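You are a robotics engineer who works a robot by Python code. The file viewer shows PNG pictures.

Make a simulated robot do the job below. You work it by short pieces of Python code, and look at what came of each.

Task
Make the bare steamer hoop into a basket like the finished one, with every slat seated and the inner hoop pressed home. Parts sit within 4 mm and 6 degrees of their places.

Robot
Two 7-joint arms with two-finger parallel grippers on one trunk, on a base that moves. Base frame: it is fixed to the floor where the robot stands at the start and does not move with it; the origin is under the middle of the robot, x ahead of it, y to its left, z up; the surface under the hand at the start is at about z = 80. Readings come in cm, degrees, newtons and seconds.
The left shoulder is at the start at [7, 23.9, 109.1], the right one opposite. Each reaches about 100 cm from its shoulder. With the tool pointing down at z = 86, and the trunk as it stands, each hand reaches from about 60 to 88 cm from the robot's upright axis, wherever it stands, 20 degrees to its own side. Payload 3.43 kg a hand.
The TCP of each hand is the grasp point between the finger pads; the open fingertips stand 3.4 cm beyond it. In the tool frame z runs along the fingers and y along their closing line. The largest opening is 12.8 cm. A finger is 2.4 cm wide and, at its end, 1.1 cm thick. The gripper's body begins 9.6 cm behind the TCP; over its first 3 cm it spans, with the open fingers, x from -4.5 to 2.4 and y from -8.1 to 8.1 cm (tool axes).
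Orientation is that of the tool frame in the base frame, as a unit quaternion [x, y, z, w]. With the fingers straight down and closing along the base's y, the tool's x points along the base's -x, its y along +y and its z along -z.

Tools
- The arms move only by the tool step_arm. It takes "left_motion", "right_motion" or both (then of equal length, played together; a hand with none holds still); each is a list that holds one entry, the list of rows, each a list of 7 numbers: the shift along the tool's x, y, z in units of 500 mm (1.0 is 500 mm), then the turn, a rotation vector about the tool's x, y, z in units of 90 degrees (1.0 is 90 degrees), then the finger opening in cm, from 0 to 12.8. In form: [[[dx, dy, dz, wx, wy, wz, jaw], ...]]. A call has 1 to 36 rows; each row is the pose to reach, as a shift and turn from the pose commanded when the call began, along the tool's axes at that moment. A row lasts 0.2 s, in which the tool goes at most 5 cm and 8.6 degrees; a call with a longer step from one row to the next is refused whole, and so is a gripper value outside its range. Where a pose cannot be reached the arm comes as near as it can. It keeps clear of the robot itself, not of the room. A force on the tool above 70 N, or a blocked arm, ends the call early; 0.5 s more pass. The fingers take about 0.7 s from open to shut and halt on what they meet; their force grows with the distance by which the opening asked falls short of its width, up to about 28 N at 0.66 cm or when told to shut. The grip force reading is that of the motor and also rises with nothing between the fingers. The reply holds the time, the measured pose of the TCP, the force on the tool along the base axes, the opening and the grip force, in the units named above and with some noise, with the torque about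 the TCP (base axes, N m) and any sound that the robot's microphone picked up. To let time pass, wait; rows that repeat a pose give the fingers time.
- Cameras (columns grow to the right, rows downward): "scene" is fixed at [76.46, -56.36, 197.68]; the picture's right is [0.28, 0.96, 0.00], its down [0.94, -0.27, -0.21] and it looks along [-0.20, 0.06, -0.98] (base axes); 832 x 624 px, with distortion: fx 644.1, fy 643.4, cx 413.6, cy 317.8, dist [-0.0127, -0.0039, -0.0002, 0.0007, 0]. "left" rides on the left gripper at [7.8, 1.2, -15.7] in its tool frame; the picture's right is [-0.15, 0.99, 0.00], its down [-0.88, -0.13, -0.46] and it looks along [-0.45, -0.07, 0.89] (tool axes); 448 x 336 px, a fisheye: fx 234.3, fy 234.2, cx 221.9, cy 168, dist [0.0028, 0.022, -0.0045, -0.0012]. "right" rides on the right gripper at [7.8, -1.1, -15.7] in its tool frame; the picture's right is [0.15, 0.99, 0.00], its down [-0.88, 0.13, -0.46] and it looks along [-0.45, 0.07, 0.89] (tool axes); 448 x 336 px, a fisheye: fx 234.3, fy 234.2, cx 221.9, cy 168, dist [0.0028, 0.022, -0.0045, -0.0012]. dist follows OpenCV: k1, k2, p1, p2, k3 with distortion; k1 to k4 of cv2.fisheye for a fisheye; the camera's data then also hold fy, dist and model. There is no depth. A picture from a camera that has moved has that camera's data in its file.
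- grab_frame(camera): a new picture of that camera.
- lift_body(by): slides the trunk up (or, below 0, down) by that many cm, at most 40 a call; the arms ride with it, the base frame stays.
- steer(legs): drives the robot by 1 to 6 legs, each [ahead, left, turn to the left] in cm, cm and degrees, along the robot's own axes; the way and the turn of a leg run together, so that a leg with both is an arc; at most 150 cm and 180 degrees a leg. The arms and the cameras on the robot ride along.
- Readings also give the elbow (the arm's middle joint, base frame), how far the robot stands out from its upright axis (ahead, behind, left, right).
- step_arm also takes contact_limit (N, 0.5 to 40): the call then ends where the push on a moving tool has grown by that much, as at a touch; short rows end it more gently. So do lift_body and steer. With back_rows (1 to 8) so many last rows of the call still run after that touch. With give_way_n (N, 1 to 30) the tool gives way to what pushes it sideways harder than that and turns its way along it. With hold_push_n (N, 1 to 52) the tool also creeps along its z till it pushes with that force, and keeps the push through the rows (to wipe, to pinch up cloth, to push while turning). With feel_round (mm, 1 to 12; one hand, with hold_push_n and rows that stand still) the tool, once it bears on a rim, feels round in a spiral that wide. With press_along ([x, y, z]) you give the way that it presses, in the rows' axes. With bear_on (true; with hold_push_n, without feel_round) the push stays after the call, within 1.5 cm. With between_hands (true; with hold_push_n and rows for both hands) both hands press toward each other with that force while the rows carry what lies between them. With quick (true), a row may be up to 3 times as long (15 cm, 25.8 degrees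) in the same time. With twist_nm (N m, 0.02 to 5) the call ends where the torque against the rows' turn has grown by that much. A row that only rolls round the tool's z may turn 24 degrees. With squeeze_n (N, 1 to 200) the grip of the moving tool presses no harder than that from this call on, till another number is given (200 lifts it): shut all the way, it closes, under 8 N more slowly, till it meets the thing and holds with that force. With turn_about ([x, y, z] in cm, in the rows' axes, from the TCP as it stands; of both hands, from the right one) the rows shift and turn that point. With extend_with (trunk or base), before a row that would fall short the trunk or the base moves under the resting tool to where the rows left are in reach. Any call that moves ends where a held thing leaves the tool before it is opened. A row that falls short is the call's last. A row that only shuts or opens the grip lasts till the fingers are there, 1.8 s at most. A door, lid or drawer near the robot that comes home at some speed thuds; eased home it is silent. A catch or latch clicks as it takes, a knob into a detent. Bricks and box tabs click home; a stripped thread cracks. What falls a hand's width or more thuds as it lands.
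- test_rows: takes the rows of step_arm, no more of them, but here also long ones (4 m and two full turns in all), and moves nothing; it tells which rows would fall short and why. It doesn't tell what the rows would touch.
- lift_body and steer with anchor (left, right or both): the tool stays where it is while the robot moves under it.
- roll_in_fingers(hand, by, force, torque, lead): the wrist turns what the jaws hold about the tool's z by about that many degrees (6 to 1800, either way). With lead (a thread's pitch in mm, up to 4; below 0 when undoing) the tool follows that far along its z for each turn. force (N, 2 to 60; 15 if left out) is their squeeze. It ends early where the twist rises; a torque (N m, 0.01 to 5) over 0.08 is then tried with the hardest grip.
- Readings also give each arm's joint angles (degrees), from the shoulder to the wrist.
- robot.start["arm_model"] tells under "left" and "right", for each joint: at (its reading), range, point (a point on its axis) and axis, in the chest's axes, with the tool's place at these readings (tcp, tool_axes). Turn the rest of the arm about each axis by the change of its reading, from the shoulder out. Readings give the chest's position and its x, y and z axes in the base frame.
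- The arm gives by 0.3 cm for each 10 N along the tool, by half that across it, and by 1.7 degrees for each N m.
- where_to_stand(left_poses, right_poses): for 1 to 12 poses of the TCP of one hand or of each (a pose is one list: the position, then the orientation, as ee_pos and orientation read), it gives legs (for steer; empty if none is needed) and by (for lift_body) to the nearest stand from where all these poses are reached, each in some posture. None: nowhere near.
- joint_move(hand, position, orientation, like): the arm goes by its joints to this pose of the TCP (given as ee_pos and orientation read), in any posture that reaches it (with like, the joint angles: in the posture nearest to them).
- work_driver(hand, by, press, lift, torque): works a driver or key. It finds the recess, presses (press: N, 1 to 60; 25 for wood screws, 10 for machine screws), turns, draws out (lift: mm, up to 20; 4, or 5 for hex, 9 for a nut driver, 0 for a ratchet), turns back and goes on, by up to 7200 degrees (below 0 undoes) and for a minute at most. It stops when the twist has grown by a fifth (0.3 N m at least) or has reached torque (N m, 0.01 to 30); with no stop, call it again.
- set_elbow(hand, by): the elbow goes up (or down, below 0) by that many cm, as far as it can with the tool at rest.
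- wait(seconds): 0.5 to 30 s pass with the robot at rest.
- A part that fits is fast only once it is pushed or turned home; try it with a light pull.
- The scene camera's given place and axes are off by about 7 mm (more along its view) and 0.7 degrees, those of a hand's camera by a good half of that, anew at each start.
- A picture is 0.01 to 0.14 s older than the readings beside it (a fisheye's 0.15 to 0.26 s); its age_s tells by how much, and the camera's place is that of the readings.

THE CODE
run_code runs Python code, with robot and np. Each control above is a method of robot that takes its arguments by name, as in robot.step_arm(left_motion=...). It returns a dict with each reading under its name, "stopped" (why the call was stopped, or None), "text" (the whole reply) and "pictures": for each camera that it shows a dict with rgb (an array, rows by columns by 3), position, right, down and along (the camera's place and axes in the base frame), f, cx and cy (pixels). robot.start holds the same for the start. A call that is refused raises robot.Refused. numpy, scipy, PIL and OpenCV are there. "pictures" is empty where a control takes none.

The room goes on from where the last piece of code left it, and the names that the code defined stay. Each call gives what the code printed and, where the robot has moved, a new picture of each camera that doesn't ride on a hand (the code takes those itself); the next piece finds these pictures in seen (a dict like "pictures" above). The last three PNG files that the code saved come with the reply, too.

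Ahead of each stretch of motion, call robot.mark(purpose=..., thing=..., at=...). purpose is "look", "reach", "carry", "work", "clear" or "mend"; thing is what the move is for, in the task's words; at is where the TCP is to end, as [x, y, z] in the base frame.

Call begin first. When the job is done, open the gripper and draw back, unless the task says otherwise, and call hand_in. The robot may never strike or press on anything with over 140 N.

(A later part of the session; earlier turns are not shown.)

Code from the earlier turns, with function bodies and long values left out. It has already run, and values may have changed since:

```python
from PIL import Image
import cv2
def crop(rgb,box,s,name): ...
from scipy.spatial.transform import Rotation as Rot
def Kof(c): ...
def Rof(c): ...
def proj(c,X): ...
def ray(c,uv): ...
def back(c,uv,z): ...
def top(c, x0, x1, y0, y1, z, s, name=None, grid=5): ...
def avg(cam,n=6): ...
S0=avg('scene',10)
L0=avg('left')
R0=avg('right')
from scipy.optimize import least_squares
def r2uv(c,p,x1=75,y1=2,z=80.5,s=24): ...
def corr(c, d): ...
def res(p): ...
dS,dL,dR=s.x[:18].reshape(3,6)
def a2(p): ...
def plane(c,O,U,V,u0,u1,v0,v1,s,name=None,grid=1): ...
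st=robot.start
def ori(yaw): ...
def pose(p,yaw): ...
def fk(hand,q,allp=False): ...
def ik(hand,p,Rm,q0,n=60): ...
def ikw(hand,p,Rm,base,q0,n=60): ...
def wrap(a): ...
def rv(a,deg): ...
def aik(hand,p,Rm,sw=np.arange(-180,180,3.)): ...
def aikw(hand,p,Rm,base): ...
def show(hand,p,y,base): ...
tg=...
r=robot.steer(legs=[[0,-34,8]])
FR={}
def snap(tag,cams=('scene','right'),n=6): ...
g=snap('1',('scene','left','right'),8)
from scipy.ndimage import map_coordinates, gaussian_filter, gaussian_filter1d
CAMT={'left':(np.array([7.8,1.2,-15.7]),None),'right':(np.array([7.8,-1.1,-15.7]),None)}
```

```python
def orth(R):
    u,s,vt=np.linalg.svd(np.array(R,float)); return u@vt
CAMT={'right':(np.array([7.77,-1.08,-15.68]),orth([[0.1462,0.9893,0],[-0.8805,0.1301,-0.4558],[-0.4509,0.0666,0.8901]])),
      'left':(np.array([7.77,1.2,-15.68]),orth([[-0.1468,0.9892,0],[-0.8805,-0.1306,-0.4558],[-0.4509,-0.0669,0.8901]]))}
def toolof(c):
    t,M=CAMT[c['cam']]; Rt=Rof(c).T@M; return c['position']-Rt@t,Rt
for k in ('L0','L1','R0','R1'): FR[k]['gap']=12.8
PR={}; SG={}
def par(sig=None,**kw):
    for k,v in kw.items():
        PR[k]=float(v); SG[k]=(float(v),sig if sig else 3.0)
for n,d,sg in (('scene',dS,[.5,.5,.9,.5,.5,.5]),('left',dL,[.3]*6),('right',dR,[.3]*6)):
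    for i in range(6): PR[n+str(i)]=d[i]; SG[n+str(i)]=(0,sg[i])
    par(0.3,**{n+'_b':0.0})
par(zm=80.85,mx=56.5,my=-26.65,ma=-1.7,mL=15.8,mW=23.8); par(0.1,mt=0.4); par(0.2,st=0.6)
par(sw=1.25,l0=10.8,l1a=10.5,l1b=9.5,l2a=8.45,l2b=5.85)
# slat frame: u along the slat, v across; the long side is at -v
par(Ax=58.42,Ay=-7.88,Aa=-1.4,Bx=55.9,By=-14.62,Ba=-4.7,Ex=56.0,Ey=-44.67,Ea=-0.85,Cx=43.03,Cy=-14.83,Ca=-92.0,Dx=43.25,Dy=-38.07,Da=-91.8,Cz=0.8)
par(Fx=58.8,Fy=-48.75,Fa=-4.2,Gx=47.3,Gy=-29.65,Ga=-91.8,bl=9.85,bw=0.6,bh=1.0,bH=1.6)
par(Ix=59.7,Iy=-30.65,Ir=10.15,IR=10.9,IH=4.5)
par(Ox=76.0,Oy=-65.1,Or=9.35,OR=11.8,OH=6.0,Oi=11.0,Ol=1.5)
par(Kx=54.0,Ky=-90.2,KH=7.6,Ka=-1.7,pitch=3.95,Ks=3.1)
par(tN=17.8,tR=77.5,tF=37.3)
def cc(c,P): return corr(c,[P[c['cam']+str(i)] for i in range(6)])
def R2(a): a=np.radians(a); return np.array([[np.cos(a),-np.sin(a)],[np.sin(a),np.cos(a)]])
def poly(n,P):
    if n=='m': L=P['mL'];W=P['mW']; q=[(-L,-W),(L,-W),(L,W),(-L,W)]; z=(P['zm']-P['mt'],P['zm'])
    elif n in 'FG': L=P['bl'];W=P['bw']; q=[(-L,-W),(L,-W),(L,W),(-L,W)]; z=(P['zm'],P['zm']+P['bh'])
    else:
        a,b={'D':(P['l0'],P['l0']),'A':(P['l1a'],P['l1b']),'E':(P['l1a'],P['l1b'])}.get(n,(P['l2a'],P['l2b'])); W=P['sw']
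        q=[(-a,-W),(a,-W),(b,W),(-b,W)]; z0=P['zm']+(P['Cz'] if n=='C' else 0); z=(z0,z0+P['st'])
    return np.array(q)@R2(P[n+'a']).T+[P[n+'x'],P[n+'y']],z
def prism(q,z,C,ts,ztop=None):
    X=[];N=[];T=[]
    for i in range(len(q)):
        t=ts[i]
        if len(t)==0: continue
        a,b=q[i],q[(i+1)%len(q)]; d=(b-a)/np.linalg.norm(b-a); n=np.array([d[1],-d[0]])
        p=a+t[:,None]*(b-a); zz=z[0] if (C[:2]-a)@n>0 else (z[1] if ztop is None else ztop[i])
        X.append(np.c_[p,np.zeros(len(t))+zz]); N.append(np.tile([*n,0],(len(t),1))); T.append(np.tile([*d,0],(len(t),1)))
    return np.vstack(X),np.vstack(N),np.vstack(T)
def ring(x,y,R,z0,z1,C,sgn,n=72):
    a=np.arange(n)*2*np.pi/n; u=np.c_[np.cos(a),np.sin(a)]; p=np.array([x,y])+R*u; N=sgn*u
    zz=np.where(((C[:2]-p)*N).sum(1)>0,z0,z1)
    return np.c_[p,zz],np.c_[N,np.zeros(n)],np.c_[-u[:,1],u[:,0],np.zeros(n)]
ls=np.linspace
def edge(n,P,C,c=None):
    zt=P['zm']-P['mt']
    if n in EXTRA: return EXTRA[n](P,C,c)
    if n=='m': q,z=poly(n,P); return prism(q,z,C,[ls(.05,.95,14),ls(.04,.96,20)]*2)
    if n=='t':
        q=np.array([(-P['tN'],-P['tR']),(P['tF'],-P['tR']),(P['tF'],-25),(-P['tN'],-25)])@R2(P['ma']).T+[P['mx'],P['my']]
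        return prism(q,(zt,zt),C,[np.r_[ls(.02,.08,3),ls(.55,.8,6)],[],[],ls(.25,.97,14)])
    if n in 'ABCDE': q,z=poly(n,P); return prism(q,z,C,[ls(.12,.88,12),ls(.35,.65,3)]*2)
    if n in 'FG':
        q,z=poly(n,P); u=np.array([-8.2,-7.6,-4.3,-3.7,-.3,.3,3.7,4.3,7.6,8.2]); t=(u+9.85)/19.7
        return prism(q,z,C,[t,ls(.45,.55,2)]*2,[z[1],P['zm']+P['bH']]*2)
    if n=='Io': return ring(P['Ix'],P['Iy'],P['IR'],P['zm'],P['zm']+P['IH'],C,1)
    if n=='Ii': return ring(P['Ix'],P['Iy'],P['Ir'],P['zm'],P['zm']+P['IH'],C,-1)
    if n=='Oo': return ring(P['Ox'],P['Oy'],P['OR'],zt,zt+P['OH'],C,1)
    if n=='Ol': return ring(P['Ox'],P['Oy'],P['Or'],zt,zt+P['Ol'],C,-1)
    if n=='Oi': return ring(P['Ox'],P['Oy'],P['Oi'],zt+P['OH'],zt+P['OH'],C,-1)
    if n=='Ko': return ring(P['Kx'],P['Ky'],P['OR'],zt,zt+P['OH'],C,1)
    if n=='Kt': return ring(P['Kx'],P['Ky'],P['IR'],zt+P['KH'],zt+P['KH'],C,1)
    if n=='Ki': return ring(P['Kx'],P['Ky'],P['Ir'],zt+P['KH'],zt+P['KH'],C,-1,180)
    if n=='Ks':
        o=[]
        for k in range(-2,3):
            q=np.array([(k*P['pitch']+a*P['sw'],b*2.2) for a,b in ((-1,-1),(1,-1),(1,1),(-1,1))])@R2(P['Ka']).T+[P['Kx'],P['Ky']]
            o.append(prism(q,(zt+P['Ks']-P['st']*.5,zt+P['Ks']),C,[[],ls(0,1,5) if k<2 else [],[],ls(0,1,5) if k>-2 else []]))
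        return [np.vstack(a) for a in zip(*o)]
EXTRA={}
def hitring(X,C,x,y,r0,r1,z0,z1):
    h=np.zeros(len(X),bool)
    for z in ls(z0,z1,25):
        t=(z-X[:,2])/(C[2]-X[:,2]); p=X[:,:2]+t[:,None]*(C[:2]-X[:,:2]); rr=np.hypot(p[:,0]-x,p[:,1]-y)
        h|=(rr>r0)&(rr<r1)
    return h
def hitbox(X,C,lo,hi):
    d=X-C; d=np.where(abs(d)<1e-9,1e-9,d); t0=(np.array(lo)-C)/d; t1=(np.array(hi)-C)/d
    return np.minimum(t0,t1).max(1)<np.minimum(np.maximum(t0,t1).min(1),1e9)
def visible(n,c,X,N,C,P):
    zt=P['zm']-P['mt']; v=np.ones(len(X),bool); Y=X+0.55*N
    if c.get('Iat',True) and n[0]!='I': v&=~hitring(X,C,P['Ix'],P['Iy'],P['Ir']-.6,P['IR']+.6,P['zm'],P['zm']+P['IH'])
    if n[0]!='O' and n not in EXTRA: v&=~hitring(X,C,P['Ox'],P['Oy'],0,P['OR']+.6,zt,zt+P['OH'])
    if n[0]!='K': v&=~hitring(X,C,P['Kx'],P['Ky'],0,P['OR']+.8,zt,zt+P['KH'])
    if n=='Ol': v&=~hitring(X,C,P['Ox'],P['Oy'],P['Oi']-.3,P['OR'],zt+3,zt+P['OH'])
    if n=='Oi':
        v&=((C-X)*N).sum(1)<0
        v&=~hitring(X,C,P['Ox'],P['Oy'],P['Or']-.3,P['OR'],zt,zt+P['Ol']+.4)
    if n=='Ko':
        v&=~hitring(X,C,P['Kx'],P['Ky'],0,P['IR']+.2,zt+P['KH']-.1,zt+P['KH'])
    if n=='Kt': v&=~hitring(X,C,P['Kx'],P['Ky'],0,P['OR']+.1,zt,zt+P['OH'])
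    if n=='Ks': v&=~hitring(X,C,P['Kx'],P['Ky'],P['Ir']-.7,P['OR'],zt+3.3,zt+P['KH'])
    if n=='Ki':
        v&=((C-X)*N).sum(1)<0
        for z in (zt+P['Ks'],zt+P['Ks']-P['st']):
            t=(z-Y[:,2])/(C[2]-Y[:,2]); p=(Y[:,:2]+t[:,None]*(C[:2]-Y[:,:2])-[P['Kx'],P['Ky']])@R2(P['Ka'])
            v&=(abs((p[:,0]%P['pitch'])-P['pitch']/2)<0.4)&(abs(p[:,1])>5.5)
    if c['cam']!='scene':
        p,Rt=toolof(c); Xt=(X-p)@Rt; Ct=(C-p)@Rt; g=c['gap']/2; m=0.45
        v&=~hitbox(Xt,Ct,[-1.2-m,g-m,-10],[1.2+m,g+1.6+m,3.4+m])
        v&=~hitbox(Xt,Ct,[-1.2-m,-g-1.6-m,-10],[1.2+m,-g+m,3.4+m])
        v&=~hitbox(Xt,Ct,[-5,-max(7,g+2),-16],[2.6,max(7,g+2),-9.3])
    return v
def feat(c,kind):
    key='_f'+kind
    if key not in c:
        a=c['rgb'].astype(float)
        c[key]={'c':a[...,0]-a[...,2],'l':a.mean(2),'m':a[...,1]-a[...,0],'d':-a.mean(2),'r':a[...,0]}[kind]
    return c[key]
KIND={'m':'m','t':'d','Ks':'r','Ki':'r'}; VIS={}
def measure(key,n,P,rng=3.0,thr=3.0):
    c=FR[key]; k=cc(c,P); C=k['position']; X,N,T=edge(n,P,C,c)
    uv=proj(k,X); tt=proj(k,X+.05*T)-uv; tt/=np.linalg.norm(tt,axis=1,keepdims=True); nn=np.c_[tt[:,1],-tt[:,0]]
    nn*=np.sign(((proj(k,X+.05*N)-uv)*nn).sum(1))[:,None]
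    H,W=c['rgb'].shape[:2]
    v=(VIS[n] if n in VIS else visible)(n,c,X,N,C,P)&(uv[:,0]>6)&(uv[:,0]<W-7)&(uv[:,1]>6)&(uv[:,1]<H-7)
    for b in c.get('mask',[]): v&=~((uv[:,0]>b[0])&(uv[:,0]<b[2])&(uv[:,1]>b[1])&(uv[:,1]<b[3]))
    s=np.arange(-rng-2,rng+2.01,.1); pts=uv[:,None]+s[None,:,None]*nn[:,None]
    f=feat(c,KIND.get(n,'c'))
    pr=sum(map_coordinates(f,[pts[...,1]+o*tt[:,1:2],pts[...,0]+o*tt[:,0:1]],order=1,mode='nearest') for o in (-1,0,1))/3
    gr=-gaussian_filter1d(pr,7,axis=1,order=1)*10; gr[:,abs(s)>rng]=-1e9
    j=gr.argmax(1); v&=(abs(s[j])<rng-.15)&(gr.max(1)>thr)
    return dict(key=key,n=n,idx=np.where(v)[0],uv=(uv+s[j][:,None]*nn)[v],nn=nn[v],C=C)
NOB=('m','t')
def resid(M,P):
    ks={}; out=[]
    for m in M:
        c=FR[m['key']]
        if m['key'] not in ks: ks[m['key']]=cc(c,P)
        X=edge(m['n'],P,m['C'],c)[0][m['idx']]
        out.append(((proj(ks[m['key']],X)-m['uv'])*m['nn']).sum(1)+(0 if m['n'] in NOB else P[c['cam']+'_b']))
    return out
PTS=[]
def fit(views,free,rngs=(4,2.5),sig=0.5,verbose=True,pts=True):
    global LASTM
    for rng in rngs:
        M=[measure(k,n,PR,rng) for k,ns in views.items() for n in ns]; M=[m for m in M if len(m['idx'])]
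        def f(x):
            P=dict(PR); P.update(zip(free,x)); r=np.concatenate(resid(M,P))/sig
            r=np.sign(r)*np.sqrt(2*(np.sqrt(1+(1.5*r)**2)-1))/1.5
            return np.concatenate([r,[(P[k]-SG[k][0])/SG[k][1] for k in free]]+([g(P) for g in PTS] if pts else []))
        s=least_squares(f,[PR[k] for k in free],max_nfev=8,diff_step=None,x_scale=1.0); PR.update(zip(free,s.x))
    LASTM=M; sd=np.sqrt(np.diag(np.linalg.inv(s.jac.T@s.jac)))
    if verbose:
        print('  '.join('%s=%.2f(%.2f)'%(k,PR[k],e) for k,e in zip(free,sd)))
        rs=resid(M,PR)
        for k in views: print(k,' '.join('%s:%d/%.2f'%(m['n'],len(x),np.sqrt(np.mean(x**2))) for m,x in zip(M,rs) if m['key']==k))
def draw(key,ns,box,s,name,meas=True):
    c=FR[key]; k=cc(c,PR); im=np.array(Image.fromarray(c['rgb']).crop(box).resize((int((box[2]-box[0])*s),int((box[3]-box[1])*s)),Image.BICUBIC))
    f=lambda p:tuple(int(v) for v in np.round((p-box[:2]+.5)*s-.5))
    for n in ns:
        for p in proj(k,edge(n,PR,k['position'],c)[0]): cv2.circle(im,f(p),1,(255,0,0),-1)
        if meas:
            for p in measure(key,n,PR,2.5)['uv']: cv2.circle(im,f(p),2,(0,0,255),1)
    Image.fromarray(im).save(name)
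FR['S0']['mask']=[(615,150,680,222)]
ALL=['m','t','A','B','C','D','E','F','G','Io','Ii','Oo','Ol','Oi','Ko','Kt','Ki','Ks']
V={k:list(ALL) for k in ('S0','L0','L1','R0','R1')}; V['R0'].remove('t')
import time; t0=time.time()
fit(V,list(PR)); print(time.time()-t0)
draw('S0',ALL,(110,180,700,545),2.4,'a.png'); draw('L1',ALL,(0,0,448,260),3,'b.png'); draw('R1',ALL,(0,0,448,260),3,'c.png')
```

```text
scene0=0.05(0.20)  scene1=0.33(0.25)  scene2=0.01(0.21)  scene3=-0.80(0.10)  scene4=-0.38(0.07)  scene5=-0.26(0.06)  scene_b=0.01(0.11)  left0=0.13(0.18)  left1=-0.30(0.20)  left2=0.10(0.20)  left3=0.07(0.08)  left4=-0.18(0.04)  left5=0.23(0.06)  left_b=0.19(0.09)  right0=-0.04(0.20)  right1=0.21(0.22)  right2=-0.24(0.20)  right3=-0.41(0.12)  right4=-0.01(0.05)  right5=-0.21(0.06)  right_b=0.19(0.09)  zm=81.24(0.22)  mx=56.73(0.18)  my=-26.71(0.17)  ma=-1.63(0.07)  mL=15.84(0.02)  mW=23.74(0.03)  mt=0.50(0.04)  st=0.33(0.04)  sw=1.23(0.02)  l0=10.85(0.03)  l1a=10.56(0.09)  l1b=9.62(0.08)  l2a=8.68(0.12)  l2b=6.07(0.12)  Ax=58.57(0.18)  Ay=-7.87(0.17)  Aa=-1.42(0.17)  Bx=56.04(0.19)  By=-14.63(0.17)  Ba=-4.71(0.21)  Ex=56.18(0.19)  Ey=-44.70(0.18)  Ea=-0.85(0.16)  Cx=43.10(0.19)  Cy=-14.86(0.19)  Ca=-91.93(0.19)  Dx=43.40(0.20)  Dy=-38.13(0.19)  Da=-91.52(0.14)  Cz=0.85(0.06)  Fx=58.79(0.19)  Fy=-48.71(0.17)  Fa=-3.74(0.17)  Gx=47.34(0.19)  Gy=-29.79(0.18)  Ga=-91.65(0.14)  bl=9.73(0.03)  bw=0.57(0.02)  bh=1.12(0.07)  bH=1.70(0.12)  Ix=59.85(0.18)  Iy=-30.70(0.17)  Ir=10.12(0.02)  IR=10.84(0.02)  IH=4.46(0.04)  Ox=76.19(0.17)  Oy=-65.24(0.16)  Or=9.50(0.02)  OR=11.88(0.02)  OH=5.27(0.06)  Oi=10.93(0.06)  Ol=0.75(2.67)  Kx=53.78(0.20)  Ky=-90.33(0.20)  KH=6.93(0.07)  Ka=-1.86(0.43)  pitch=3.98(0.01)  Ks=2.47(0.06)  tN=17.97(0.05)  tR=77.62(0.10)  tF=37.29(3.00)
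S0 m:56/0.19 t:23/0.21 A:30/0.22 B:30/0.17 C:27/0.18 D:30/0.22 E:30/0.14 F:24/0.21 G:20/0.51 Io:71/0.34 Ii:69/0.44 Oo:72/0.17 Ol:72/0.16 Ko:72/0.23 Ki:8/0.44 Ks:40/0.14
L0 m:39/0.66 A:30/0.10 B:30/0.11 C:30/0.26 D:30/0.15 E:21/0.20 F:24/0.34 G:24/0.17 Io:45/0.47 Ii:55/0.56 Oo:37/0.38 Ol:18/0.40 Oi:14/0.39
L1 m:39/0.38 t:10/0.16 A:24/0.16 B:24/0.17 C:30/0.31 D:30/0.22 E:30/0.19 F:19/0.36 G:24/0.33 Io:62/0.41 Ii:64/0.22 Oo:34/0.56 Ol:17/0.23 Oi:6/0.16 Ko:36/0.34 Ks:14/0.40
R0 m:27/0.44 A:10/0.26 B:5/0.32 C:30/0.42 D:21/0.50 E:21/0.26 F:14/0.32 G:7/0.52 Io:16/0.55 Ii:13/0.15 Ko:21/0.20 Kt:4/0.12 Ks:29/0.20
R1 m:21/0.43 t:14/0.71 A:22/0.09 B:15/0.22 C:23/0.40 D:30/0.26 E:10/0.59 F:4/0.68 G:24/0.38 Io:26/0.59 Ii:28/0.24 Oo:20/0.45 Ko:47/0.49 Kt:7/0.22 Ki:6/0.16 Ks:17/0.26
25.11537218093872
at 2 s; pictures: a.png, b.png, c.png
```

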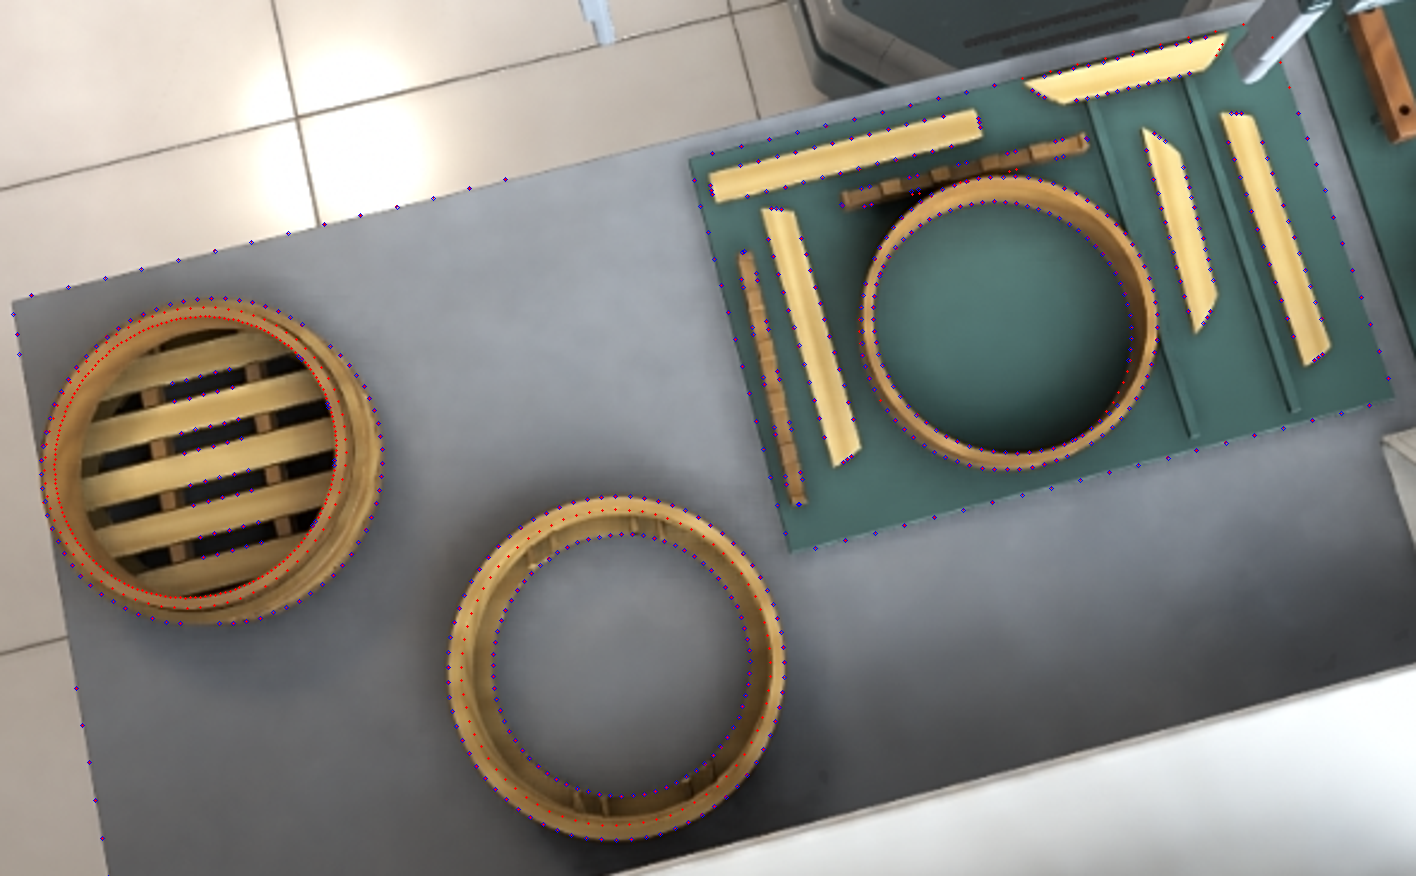

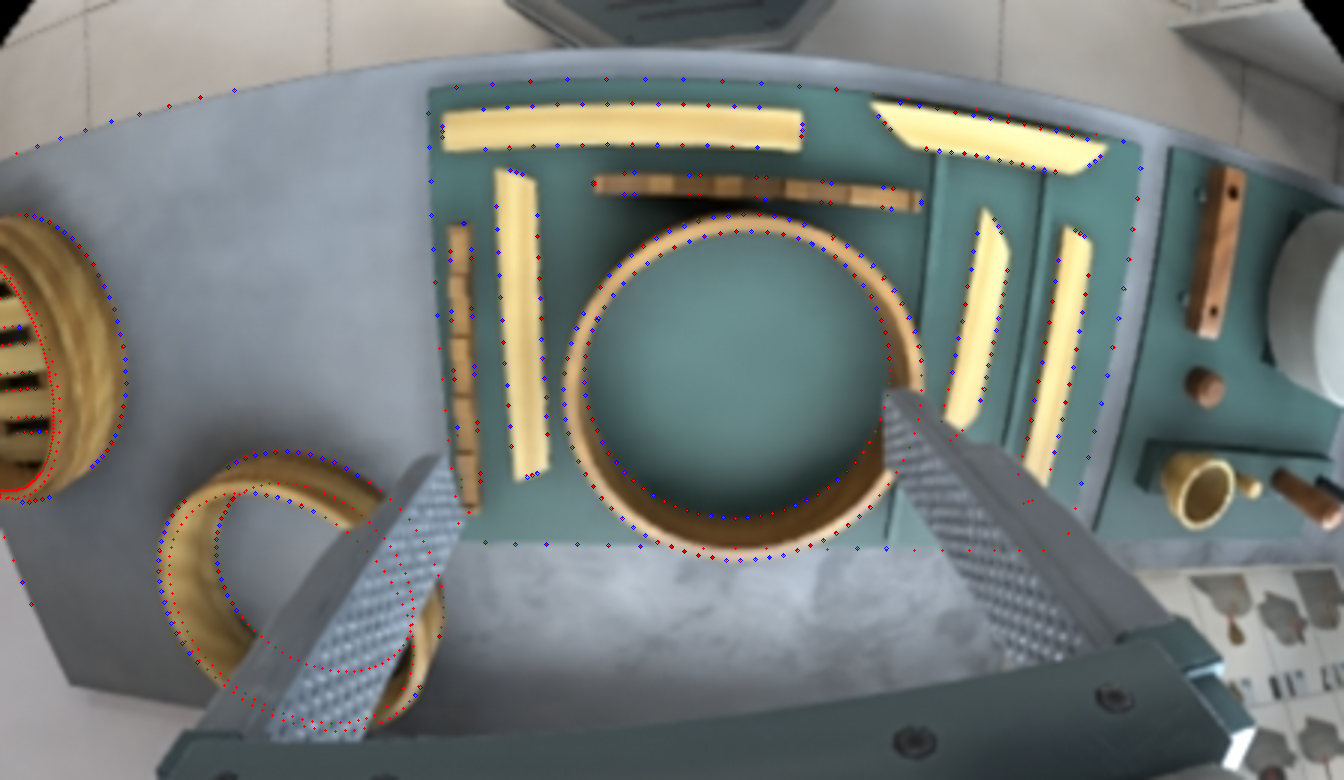

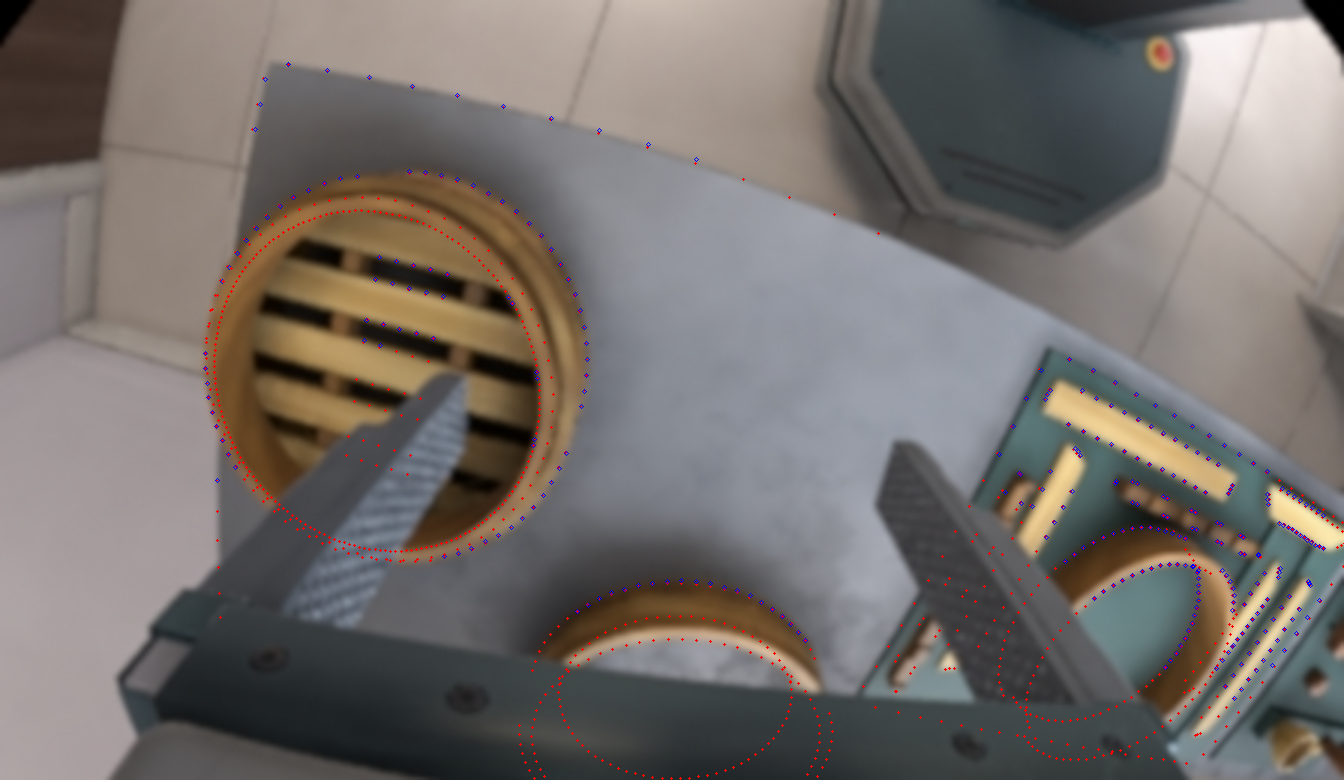

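```python
par(0.05,fw=1.2,ftip=3.4,ft1=1.1); par(0.2,ft2=1.6); par(0.04,fg=0.0); par(0.15,scx=2.3); par(1,scz=-10.4,scy1=2.9,scy2=5.3)
def fingeredges(P,g,Ct):
    X=[];N=[];T=[]; g=g+P['fg']; w=P['fw']
    def add(x,y,z,n,t):
        x,y,z=np.broadcast_arrays(x,y,z); X.append(np.c_[x,y,z]); N.append(np.tile(n,(len(x),1))); T.append(np.tile(t,(len(x),1)))
    sx=np.sign(Ct[0])
    for s in (-1,1):
        inner=s*Ct[1]<g+.5
        add(-sx*w if inner else sx*w,s*g,ls(-4,2.6,8),[0,-s,0],[0,0,1])
        add(sx*w if inner else -sx*w,s*(g+P['ft2']),ls(-7.5,-2,8),[0,s,0],[0,0,1])
        add(sx*w if inner else -sx*w,s*(g+P['ft1']),ls(0.2,2.2,4),[0,s,0],[0,0,1])
        add(ls(-.6,.6,4),s*g if inner else s*(g+P['ft1']),P['ftip'],[0,0,1],[1,0,0])
    return np.vstack(X),np.vstack(N).astype(float),np.vstack(T).astype(float)
def mkf(src):
    def e(P,C,c):
        h=c if src is None else FR[c[src]]
        p,Rt=toolof(h); X,N,T=fingeredges(P,h['gap']/2,(C-p)@Rt); return X@Rt.T+p,N@Rt.T,T@Rt.T
    return e
for n,src in (('f',None),('fR','Rkey'),('fL','Lkey')):
    EXTRA[n]=mkf(src); KIND[n]='abs'; VIS[n]=lambda n,c,X,N,C,P:np.ones(len(X),bool)
VIS['fL']=lambda n,c,X,N,C,P:np.arange(len(X))<24
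FR['S0'].update(Rkey='R0',Lkey='L0'); FR['S1'].update(Rkey='R1',Lkey='L1')
NOB=('m','t','f','fR','fL')
def measure(key,n,P,rng=3.0,thr=3.0):
    c=FR[key]; k=cc(c,P); C=k['position']; X,N,T=edge(n,P,C,c)
    uv=proj(k,X); tt=proj(k,X+.05*T)-uv; tt/=np.linalg.norm(tt,axis=1,keepdims=True); nn=np.c_[tt[:,1],-tt[:,0]]
    nn*=np.sign(((proj(k,X+.05*N)-uv)*nn).sum(1))[:,None]
    H,W=c['rgb'].shape[:2]
    v=(VIS[n] if n in VIS else visible)(n,c,X,N,C,P)&(uv[:,0]>6)&(uv[:,0]<W-7)&(uv[:,1]>6)&(uv[:,1]<H-7)
    if n[0]!='f':
        for b in c.get('mask',[]): v&=~((uv[:,0]>b[0])&(uv[:,0]<b[2])&(uv[:,1]>b[1])&(uv[:,1]<b[3]))
    s=np.arange(-rng-2,rng+2.01,.1); pts=uv[:,None]+s[None,:,None]*nn[:,None]
    def G(f):
        pr=sum(map_coordinates(f,[pts[...,1]+o*tt[:,1:2],pts[...,0]+o*tt[:,0:1]],order=1,mode='nearest') for o in (-1,0,1))/3
        return -gaussian_filter1d(pr,7,axis=1,order=1)*10
    kd=KIND.get(n,'c')
    if kd=='abs': gr=np.sqrt(sum(G(c['rgb'][...,i].astype(float))**2 for i in range(3))/3); thr=5
    else: gr=G(feat(c,kd))
    gr[:,abs(s)>rng]=-1e9
    j=gr.argmax(1); v&=(abs(s[j])<rng-.15)&(gr.max(1)>thr)
    return dict(key=key,n=n,idx=np.where(v)[0],uv=(uv+s[j][:,None]*nn)[v],nn=nn[v],C=C)
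SCR={'L1':(np.array([[185,654],[317,658],[762,618],[929,581]])+.5)/2.5-.5,'R1':(np.array([[224,549],[390,581],[807,621],[929,622]])+.5)/2.5-.5}
def screws(P):
    o=[]
    for k,uv in SCR.items():
        p,Rt=toolof(FR[k]); X=np.array([[P['scx'],y,P['scz']] for y in (-P['scy2'],-P['scy1'],P['scy1'],P['scy2'])])@Rt.T+p
        o.append((proj(cc(FR[k],P),X)-uv).ravel()/0.7)
    return np.concatenate(o)
PTS[:]=[screws]
PR['right0']=-0.45
fit({'L0':['f'],'L1':['f'],'R0':['f'],'R1':['f']},['left0','left1','left2','right0','right1','right2','scx','scz','scy1','scy2','ft2'],rngs=(5,3,2))
for k in ('L0','L1','R0','R1'): V[k]=[n for n in V[k] if n!='f']+['f']
fit(V,[k for k in PR if k not in('tF','Ol')],rngs=(4,2.5))
draw('S0',['fR','fL'],(330,100,700,230),3.6,'a.png'); draw('L1',['f'],(0,80,448,280),3,'b.png'); draw('R1',['f'],(0,80,448,280),3,'c.png')
```

```text
left0=0.04(0.01)  left1=-0.27(0.02)  left2=0.46(0.03)  right0=-0.45(0.01)  right1=0.03(0.02)  right2=-0.03(0.03)  scx=2.23(0.04)  scz=-10.29(0.05)  scy1=2.94(0.03)  scy2=5.35(0.04)  ft2=1.54(0.02)
L0 f:40/0.65
L1 f:40/0.71
R0 f:35/0.76
R1 f:41/0.66
scene0=0.03(0.14)  scene1=0.40(0.21)  scene2=0.09(0.12)  scene3=-0.83(0.10)  scene4=-0.49(0.06)  scene5=-0.36(0.03)  scene_b=0.04(0.11)  left0=0.05(0.01)  left1=-0.22(0.04)  left2=0.43(0.11)  left3=0.40(0.06)  left4=-0.29(0.03)  left5=0.10(0.02)  left_b=0.21(0.09)  right0=-0.47(0.01)  right1=0.01(0.04)  right2=-0.05(0.11)  right3=-0.40(0.07)  right4=0.11(0.03)  right5=-0.28(0.03)  right_b=0.20(0.09)  zm=80.88(0.10)  mx=56.68(0.05)  my=-26.94(0.02)  ma=-1.52(0.05)  mL=15.87(0.02)  mW=23.78(0.02)  mt=0.50(0.04)  st=0.34(0.04)  sw=1.22(0.02)  l0=10.87(0.03)  l1a=10.56(0.09)  l1b=9.63(0.08)  l2a=8.70(0.12)  l2b=6.06(0.11)  Ax=58.50(0.06)  Ay=-8.06(0.02)  Aa=-1.38(0.17)  Bx=55.99(0.07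)  By=-14.82(0.02)  Ba=-4.64(0.21)  Ex=56.17(0.06)  Ey=-44.95(0.02)  Ea=-0.71(0.15)  Cx=43.03(0.05)  Cy=-15.06(0.05)  Ca=-91.85(0.18)  Dx=43.36(0.05)  Dy=-38.38(0.03)  Da=-91.44(0.12)  Cz=0.86(0.05)  Fx=58.81(0.06)  Fy=-48.96(0.02)  Fa=-3.44(0.17)  Gx=47.30(0.05)  Gy=-30.03(0.03)  Ga=-91.53(0.13)  bl=9.74(0.03)  bw=0.56(0.02)  bh=1.14(0.06)  bH=1.73(0.12)  Ix=59.83(0.05)  Iy=-30.89(0.02)  Ir=10.13(0.02)  IR=10.85(0.02)  IH=4.44(0.04)  Ox=76.27(0.05)  Oy=-65.48(0.03)  Or=9.53(0.02)  OR=11.91(0.02)  OH=5.28(0.06)  Oi=11.05(0.05)  Kx=53.85(0.05)  Ky=-90.70(0.03)  KH=6.93(0.06)  Ka=-1.70(0.42)  pitch=3.99(0.01)  Ks=2.44(0.05)  tN=18.02(0.05)  tR=77.79(0.06)  fw=1.13(0.02)  ftip=3.38(0.05)  ft1=1.03(0.04)  ft2=1.65(0.04)  fg=0.01(0.03)  scx=2.26(0.05)  scz=-10.31(0.09)  scy1=2.93(0.03)  scy2=5.34(0.05)
S0 m:56/0.19 t:23/0.27 A:30/0.24 B:30/0.20 C:27/0.16 D:30/0.22 E:30/0.14 F:24/0.25 G:21/0.59 Io:71/0.34 Ii:69/0.46 Oo:72/0.18 Ol:72/0.16 Ko:72/0.23 Ki:8/0.21 Ks:40/0.14
L0 m:39/0.71 A:30/0.13 B:30/0.12 C:30/0.24 D:30/0.09 E:21/0.20 F:24/0.39 G:24/0.19 Io:44/0.48 Ii:55/0.50 Oo:37/0.38 Ol:19/0.42 Oi:12/0.07 f:42/0.85
L1 m:38/0.47 t:10/0.09 A:23/0.18 B:22/0.12 C:30/0.31 D:30/0.19 E:30/0.19 F:19/0.31 G:24/0.31 Io:63/0.42 Ii:65/0.27 Oo:32/0.44 Ol:17/0.17 Oi:5/0.45 Ko:36/0.40 Ks:13/0.47 f:42/0.73
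R0 m:27/0.50 A:9/0.32 B:4/0.45 C:30/0.45 D:21/0.60 E:24/0.57 F:15/0.54 G:10/0.53 Io:18/0.39 Ii:14/0.33 Ko:23/0.23 Kt:6/0.20 Ks:34/0.29 f:38/0.60
R1 m:21/0.43 t:15/0.68 A:20/0.21 B:15/0.27 C:23/0.48 D:30/0.31 E:9/0.66 F:6/0.35 G:24/0.37 Io:26/0.63 Ii:27/0.19 Oo:24/0.46 Oi:9/0.20 Ko:45/0.48 Kt:9/0.23 Ki:6/0.13 Ks:19/0.25 f:45/0.64
at 2 s; pictures: a.png, b.png, c.png
```

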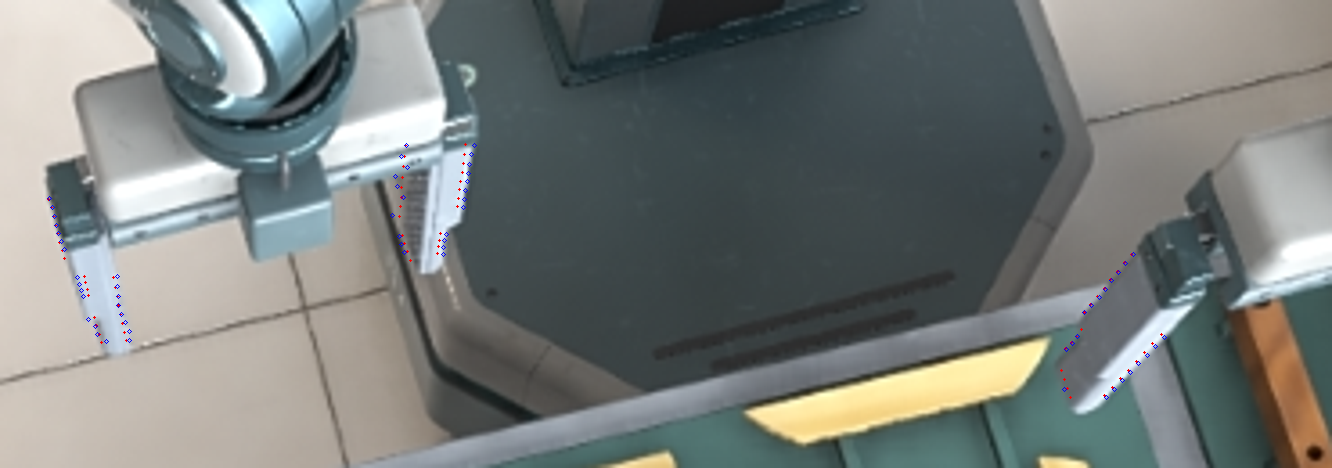

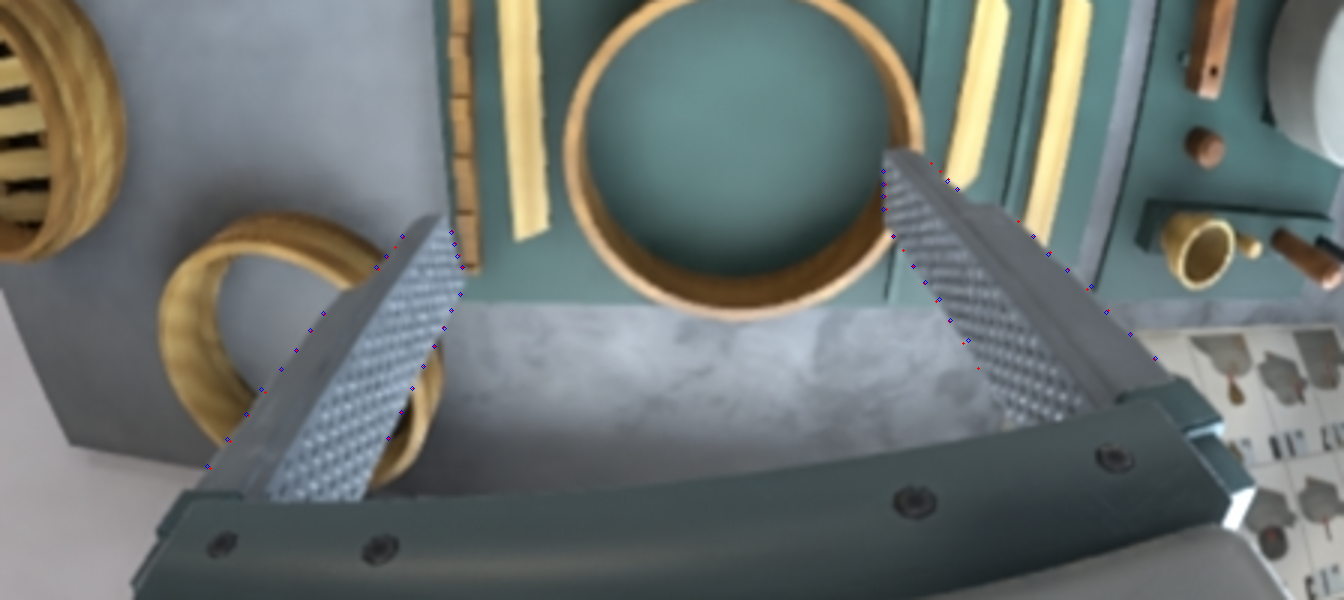

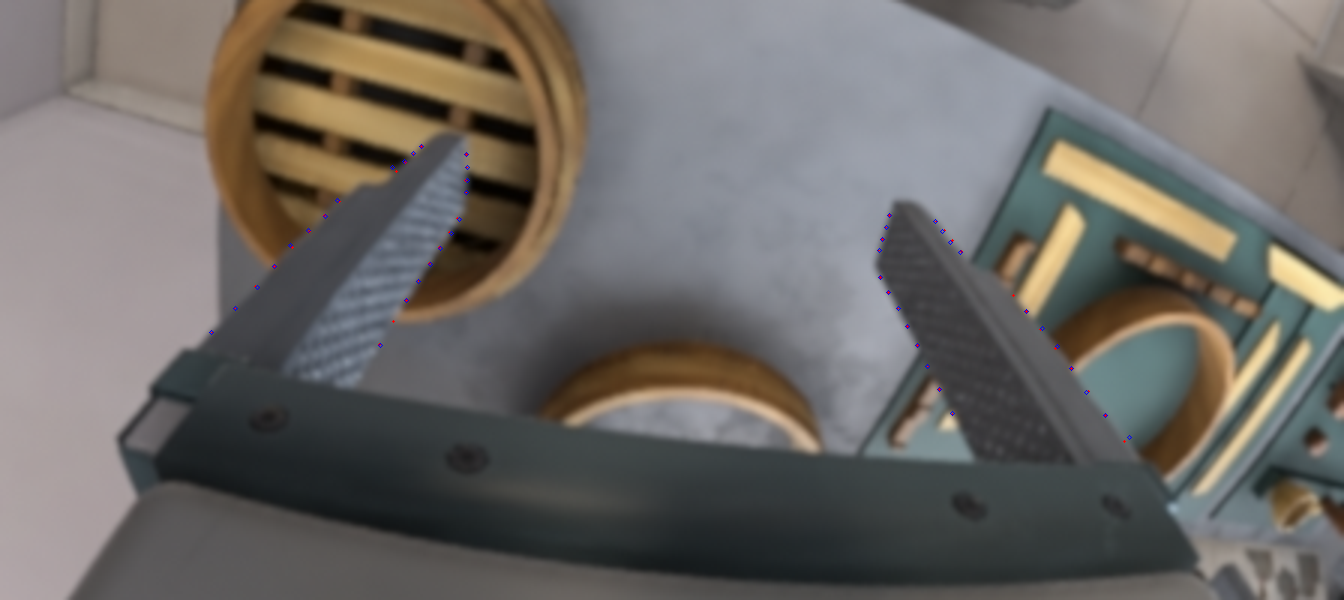

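```python
V['S0']=ALL+['fR','fL']
fit(V,[k for k in PR if k not in('tF','Ol')],rngs=(3,2.5),verbose=False)
print({k:round(v,2) for k,v in PR.items()})
def obj(key,x,y,a,z,u0,u1,v0,v1,s,name=None,grid=1,gain=1):
    # picture right = object's u axis, picture down = -v
    R=R2(a); im=plane(cc(FR[key],PR),[x,y,z],[*R[:,0],0],[*(-R[:,1]),0],u0,u1,v0,v1,s,None,grid)
    im=np.clip(im*float(gain),0,255).astype(np.uint8)
    if name: Image.fromarray(im).save(name)
    return im
ims=[obj(k,PR[n+'x'],PR[n+'y'],PR[n+'a'],PR['zm']+1.6,-11,11,-1.6,1.6,60) for n,k in (('F','S0'),('F','L1'),('F','L0'),('G','S0'),('G','L1'),('G','L0'))]
Image.fromarray(np.vstack(ims)).save('a.png')
zt=PR['zm']-PR['mt']
obj('S1',PR['Ox'],PR['Oy'],-94,zt+1.2,-13,13,-13,13,46,'b.png',1,1.3)
crop(FR['L0']['rgb'],(5,100,125,265),8,'c.png')
```

```text
{'scene0': np.float64(-0.32), 'scene1': np.float64(0.36), 'scene2': np.float64(-0.08), 'scene3': np.float64(-0.8), 'scene4': np.float64(-0.35), 'scene5': np.float64(-0.38), 'scene_b': np.float64(0.03), 'left0': np.float64(0.05), 'left1': np.float64(-0.22), 'left2': np.float64(0.25), 'left3': np.float64(0.43), 'left4': np.float64(-0.31), 'left5': np.float64(0.08), 'left_b': np.float64(0.2), 'right0': np.float64(-0.47), 'right1': np.float64(0.01), 'right2': np.float64(-0.23), 'right3': np.float64(-0.36), 'right4': np.float64(0.11), 'right5': np.float64(-0.28), 'right_b': np.float64(0.2), 'zm': np.float64(81.01), 'mx': np.float64(56.6), 'my': np.float64(-26.94), 'ma': np.float64(-1.52), 'mL': np.float64(15.88), 'mW': np.float64(23.81), 'mt': np.float64(0.5), 'st': np.float64(0.35), 'sw': np.float64(1.23), 'l0': np.float64(10.89), 'l1a': np.float64(10.56), 'l1b': np.float64(9.64), 'l2a': np.float64(8.7), 'l2b': np.float64(6.07), 'Ax': np.float64(58.41), 'Ay': np.float64(-8.05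), 'Aa': np.float64(-1.38), 'Bx': np.float64(55.9), 'By': np.float64(-14.82), 'Ba': np.float64(-4.64), 'Ex': np.float64(56.08), 'Ey': np.float64(-44.97), 'Ea': np.float64(-0.69), 'Cx': np.float64(42.92), 'Cy': np.float64(-15.07), 'Ca': np.float64(-91.85), 'Dx': np.float64(43.26), 'Dy': np.float64(-38.41), 'Da': np.float64(-91.43), 'Cz': np.float64(0.88), 'Fx': np.float64(58.71), 'Fy': np.float64(-48.99), 'Fa': np.float64(-3.46), 'Gx': np.float64(47.2), 'Gy': np.float64(-30.05), 'Ga': np.float64(-91.53), 'bl': np.float64(9.75), 'bw': np.float64(0.56), 'bh': np.float64(1.13), 'bH': np.float64(1.74), 'Ix': np.float64(59.74), 'Iy': np.float64(-30.91), 'Ir': np.float64(10.14), 'IR': np.float64(10.86), 'IH': np.float64(4.44), 'Ox': np.float64(76.18), 'Oy': np.float64(-65.54), 'Or': np.float64(9.53), 'OR': np.float64(11.91), 'OH': np.float64(5.27), 'Oi': np.float64(11.03), 'Ol': np.float64(0.75), 'Kx': np.float64(53.77), 'Ky': np.float64(-90.74), 'KH': np.float64(6.95), 'Ka': np.float64(-1.69), 'pitch': np.float64(3.99), 'Ks': np.float64(2.45), 'tN': np.float64(18.02), 'tR': np.float64(77.81), 'tF': np.float64(37.29), 'fw': np.float64(1.13), 'ftip': np.float64(3.4), 'ft1': np.float64(1.08), 'ft2': np.float64(1.7), 'fg': np.float64(0.06), 'scx': np.float64(2.28), 'scz': np.float64(-10.42), 'scy1': np.float64(2.96), 'scy2': np.float64(5.4)}
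at 2 s; pictures: a.png, b.png, c.png
```

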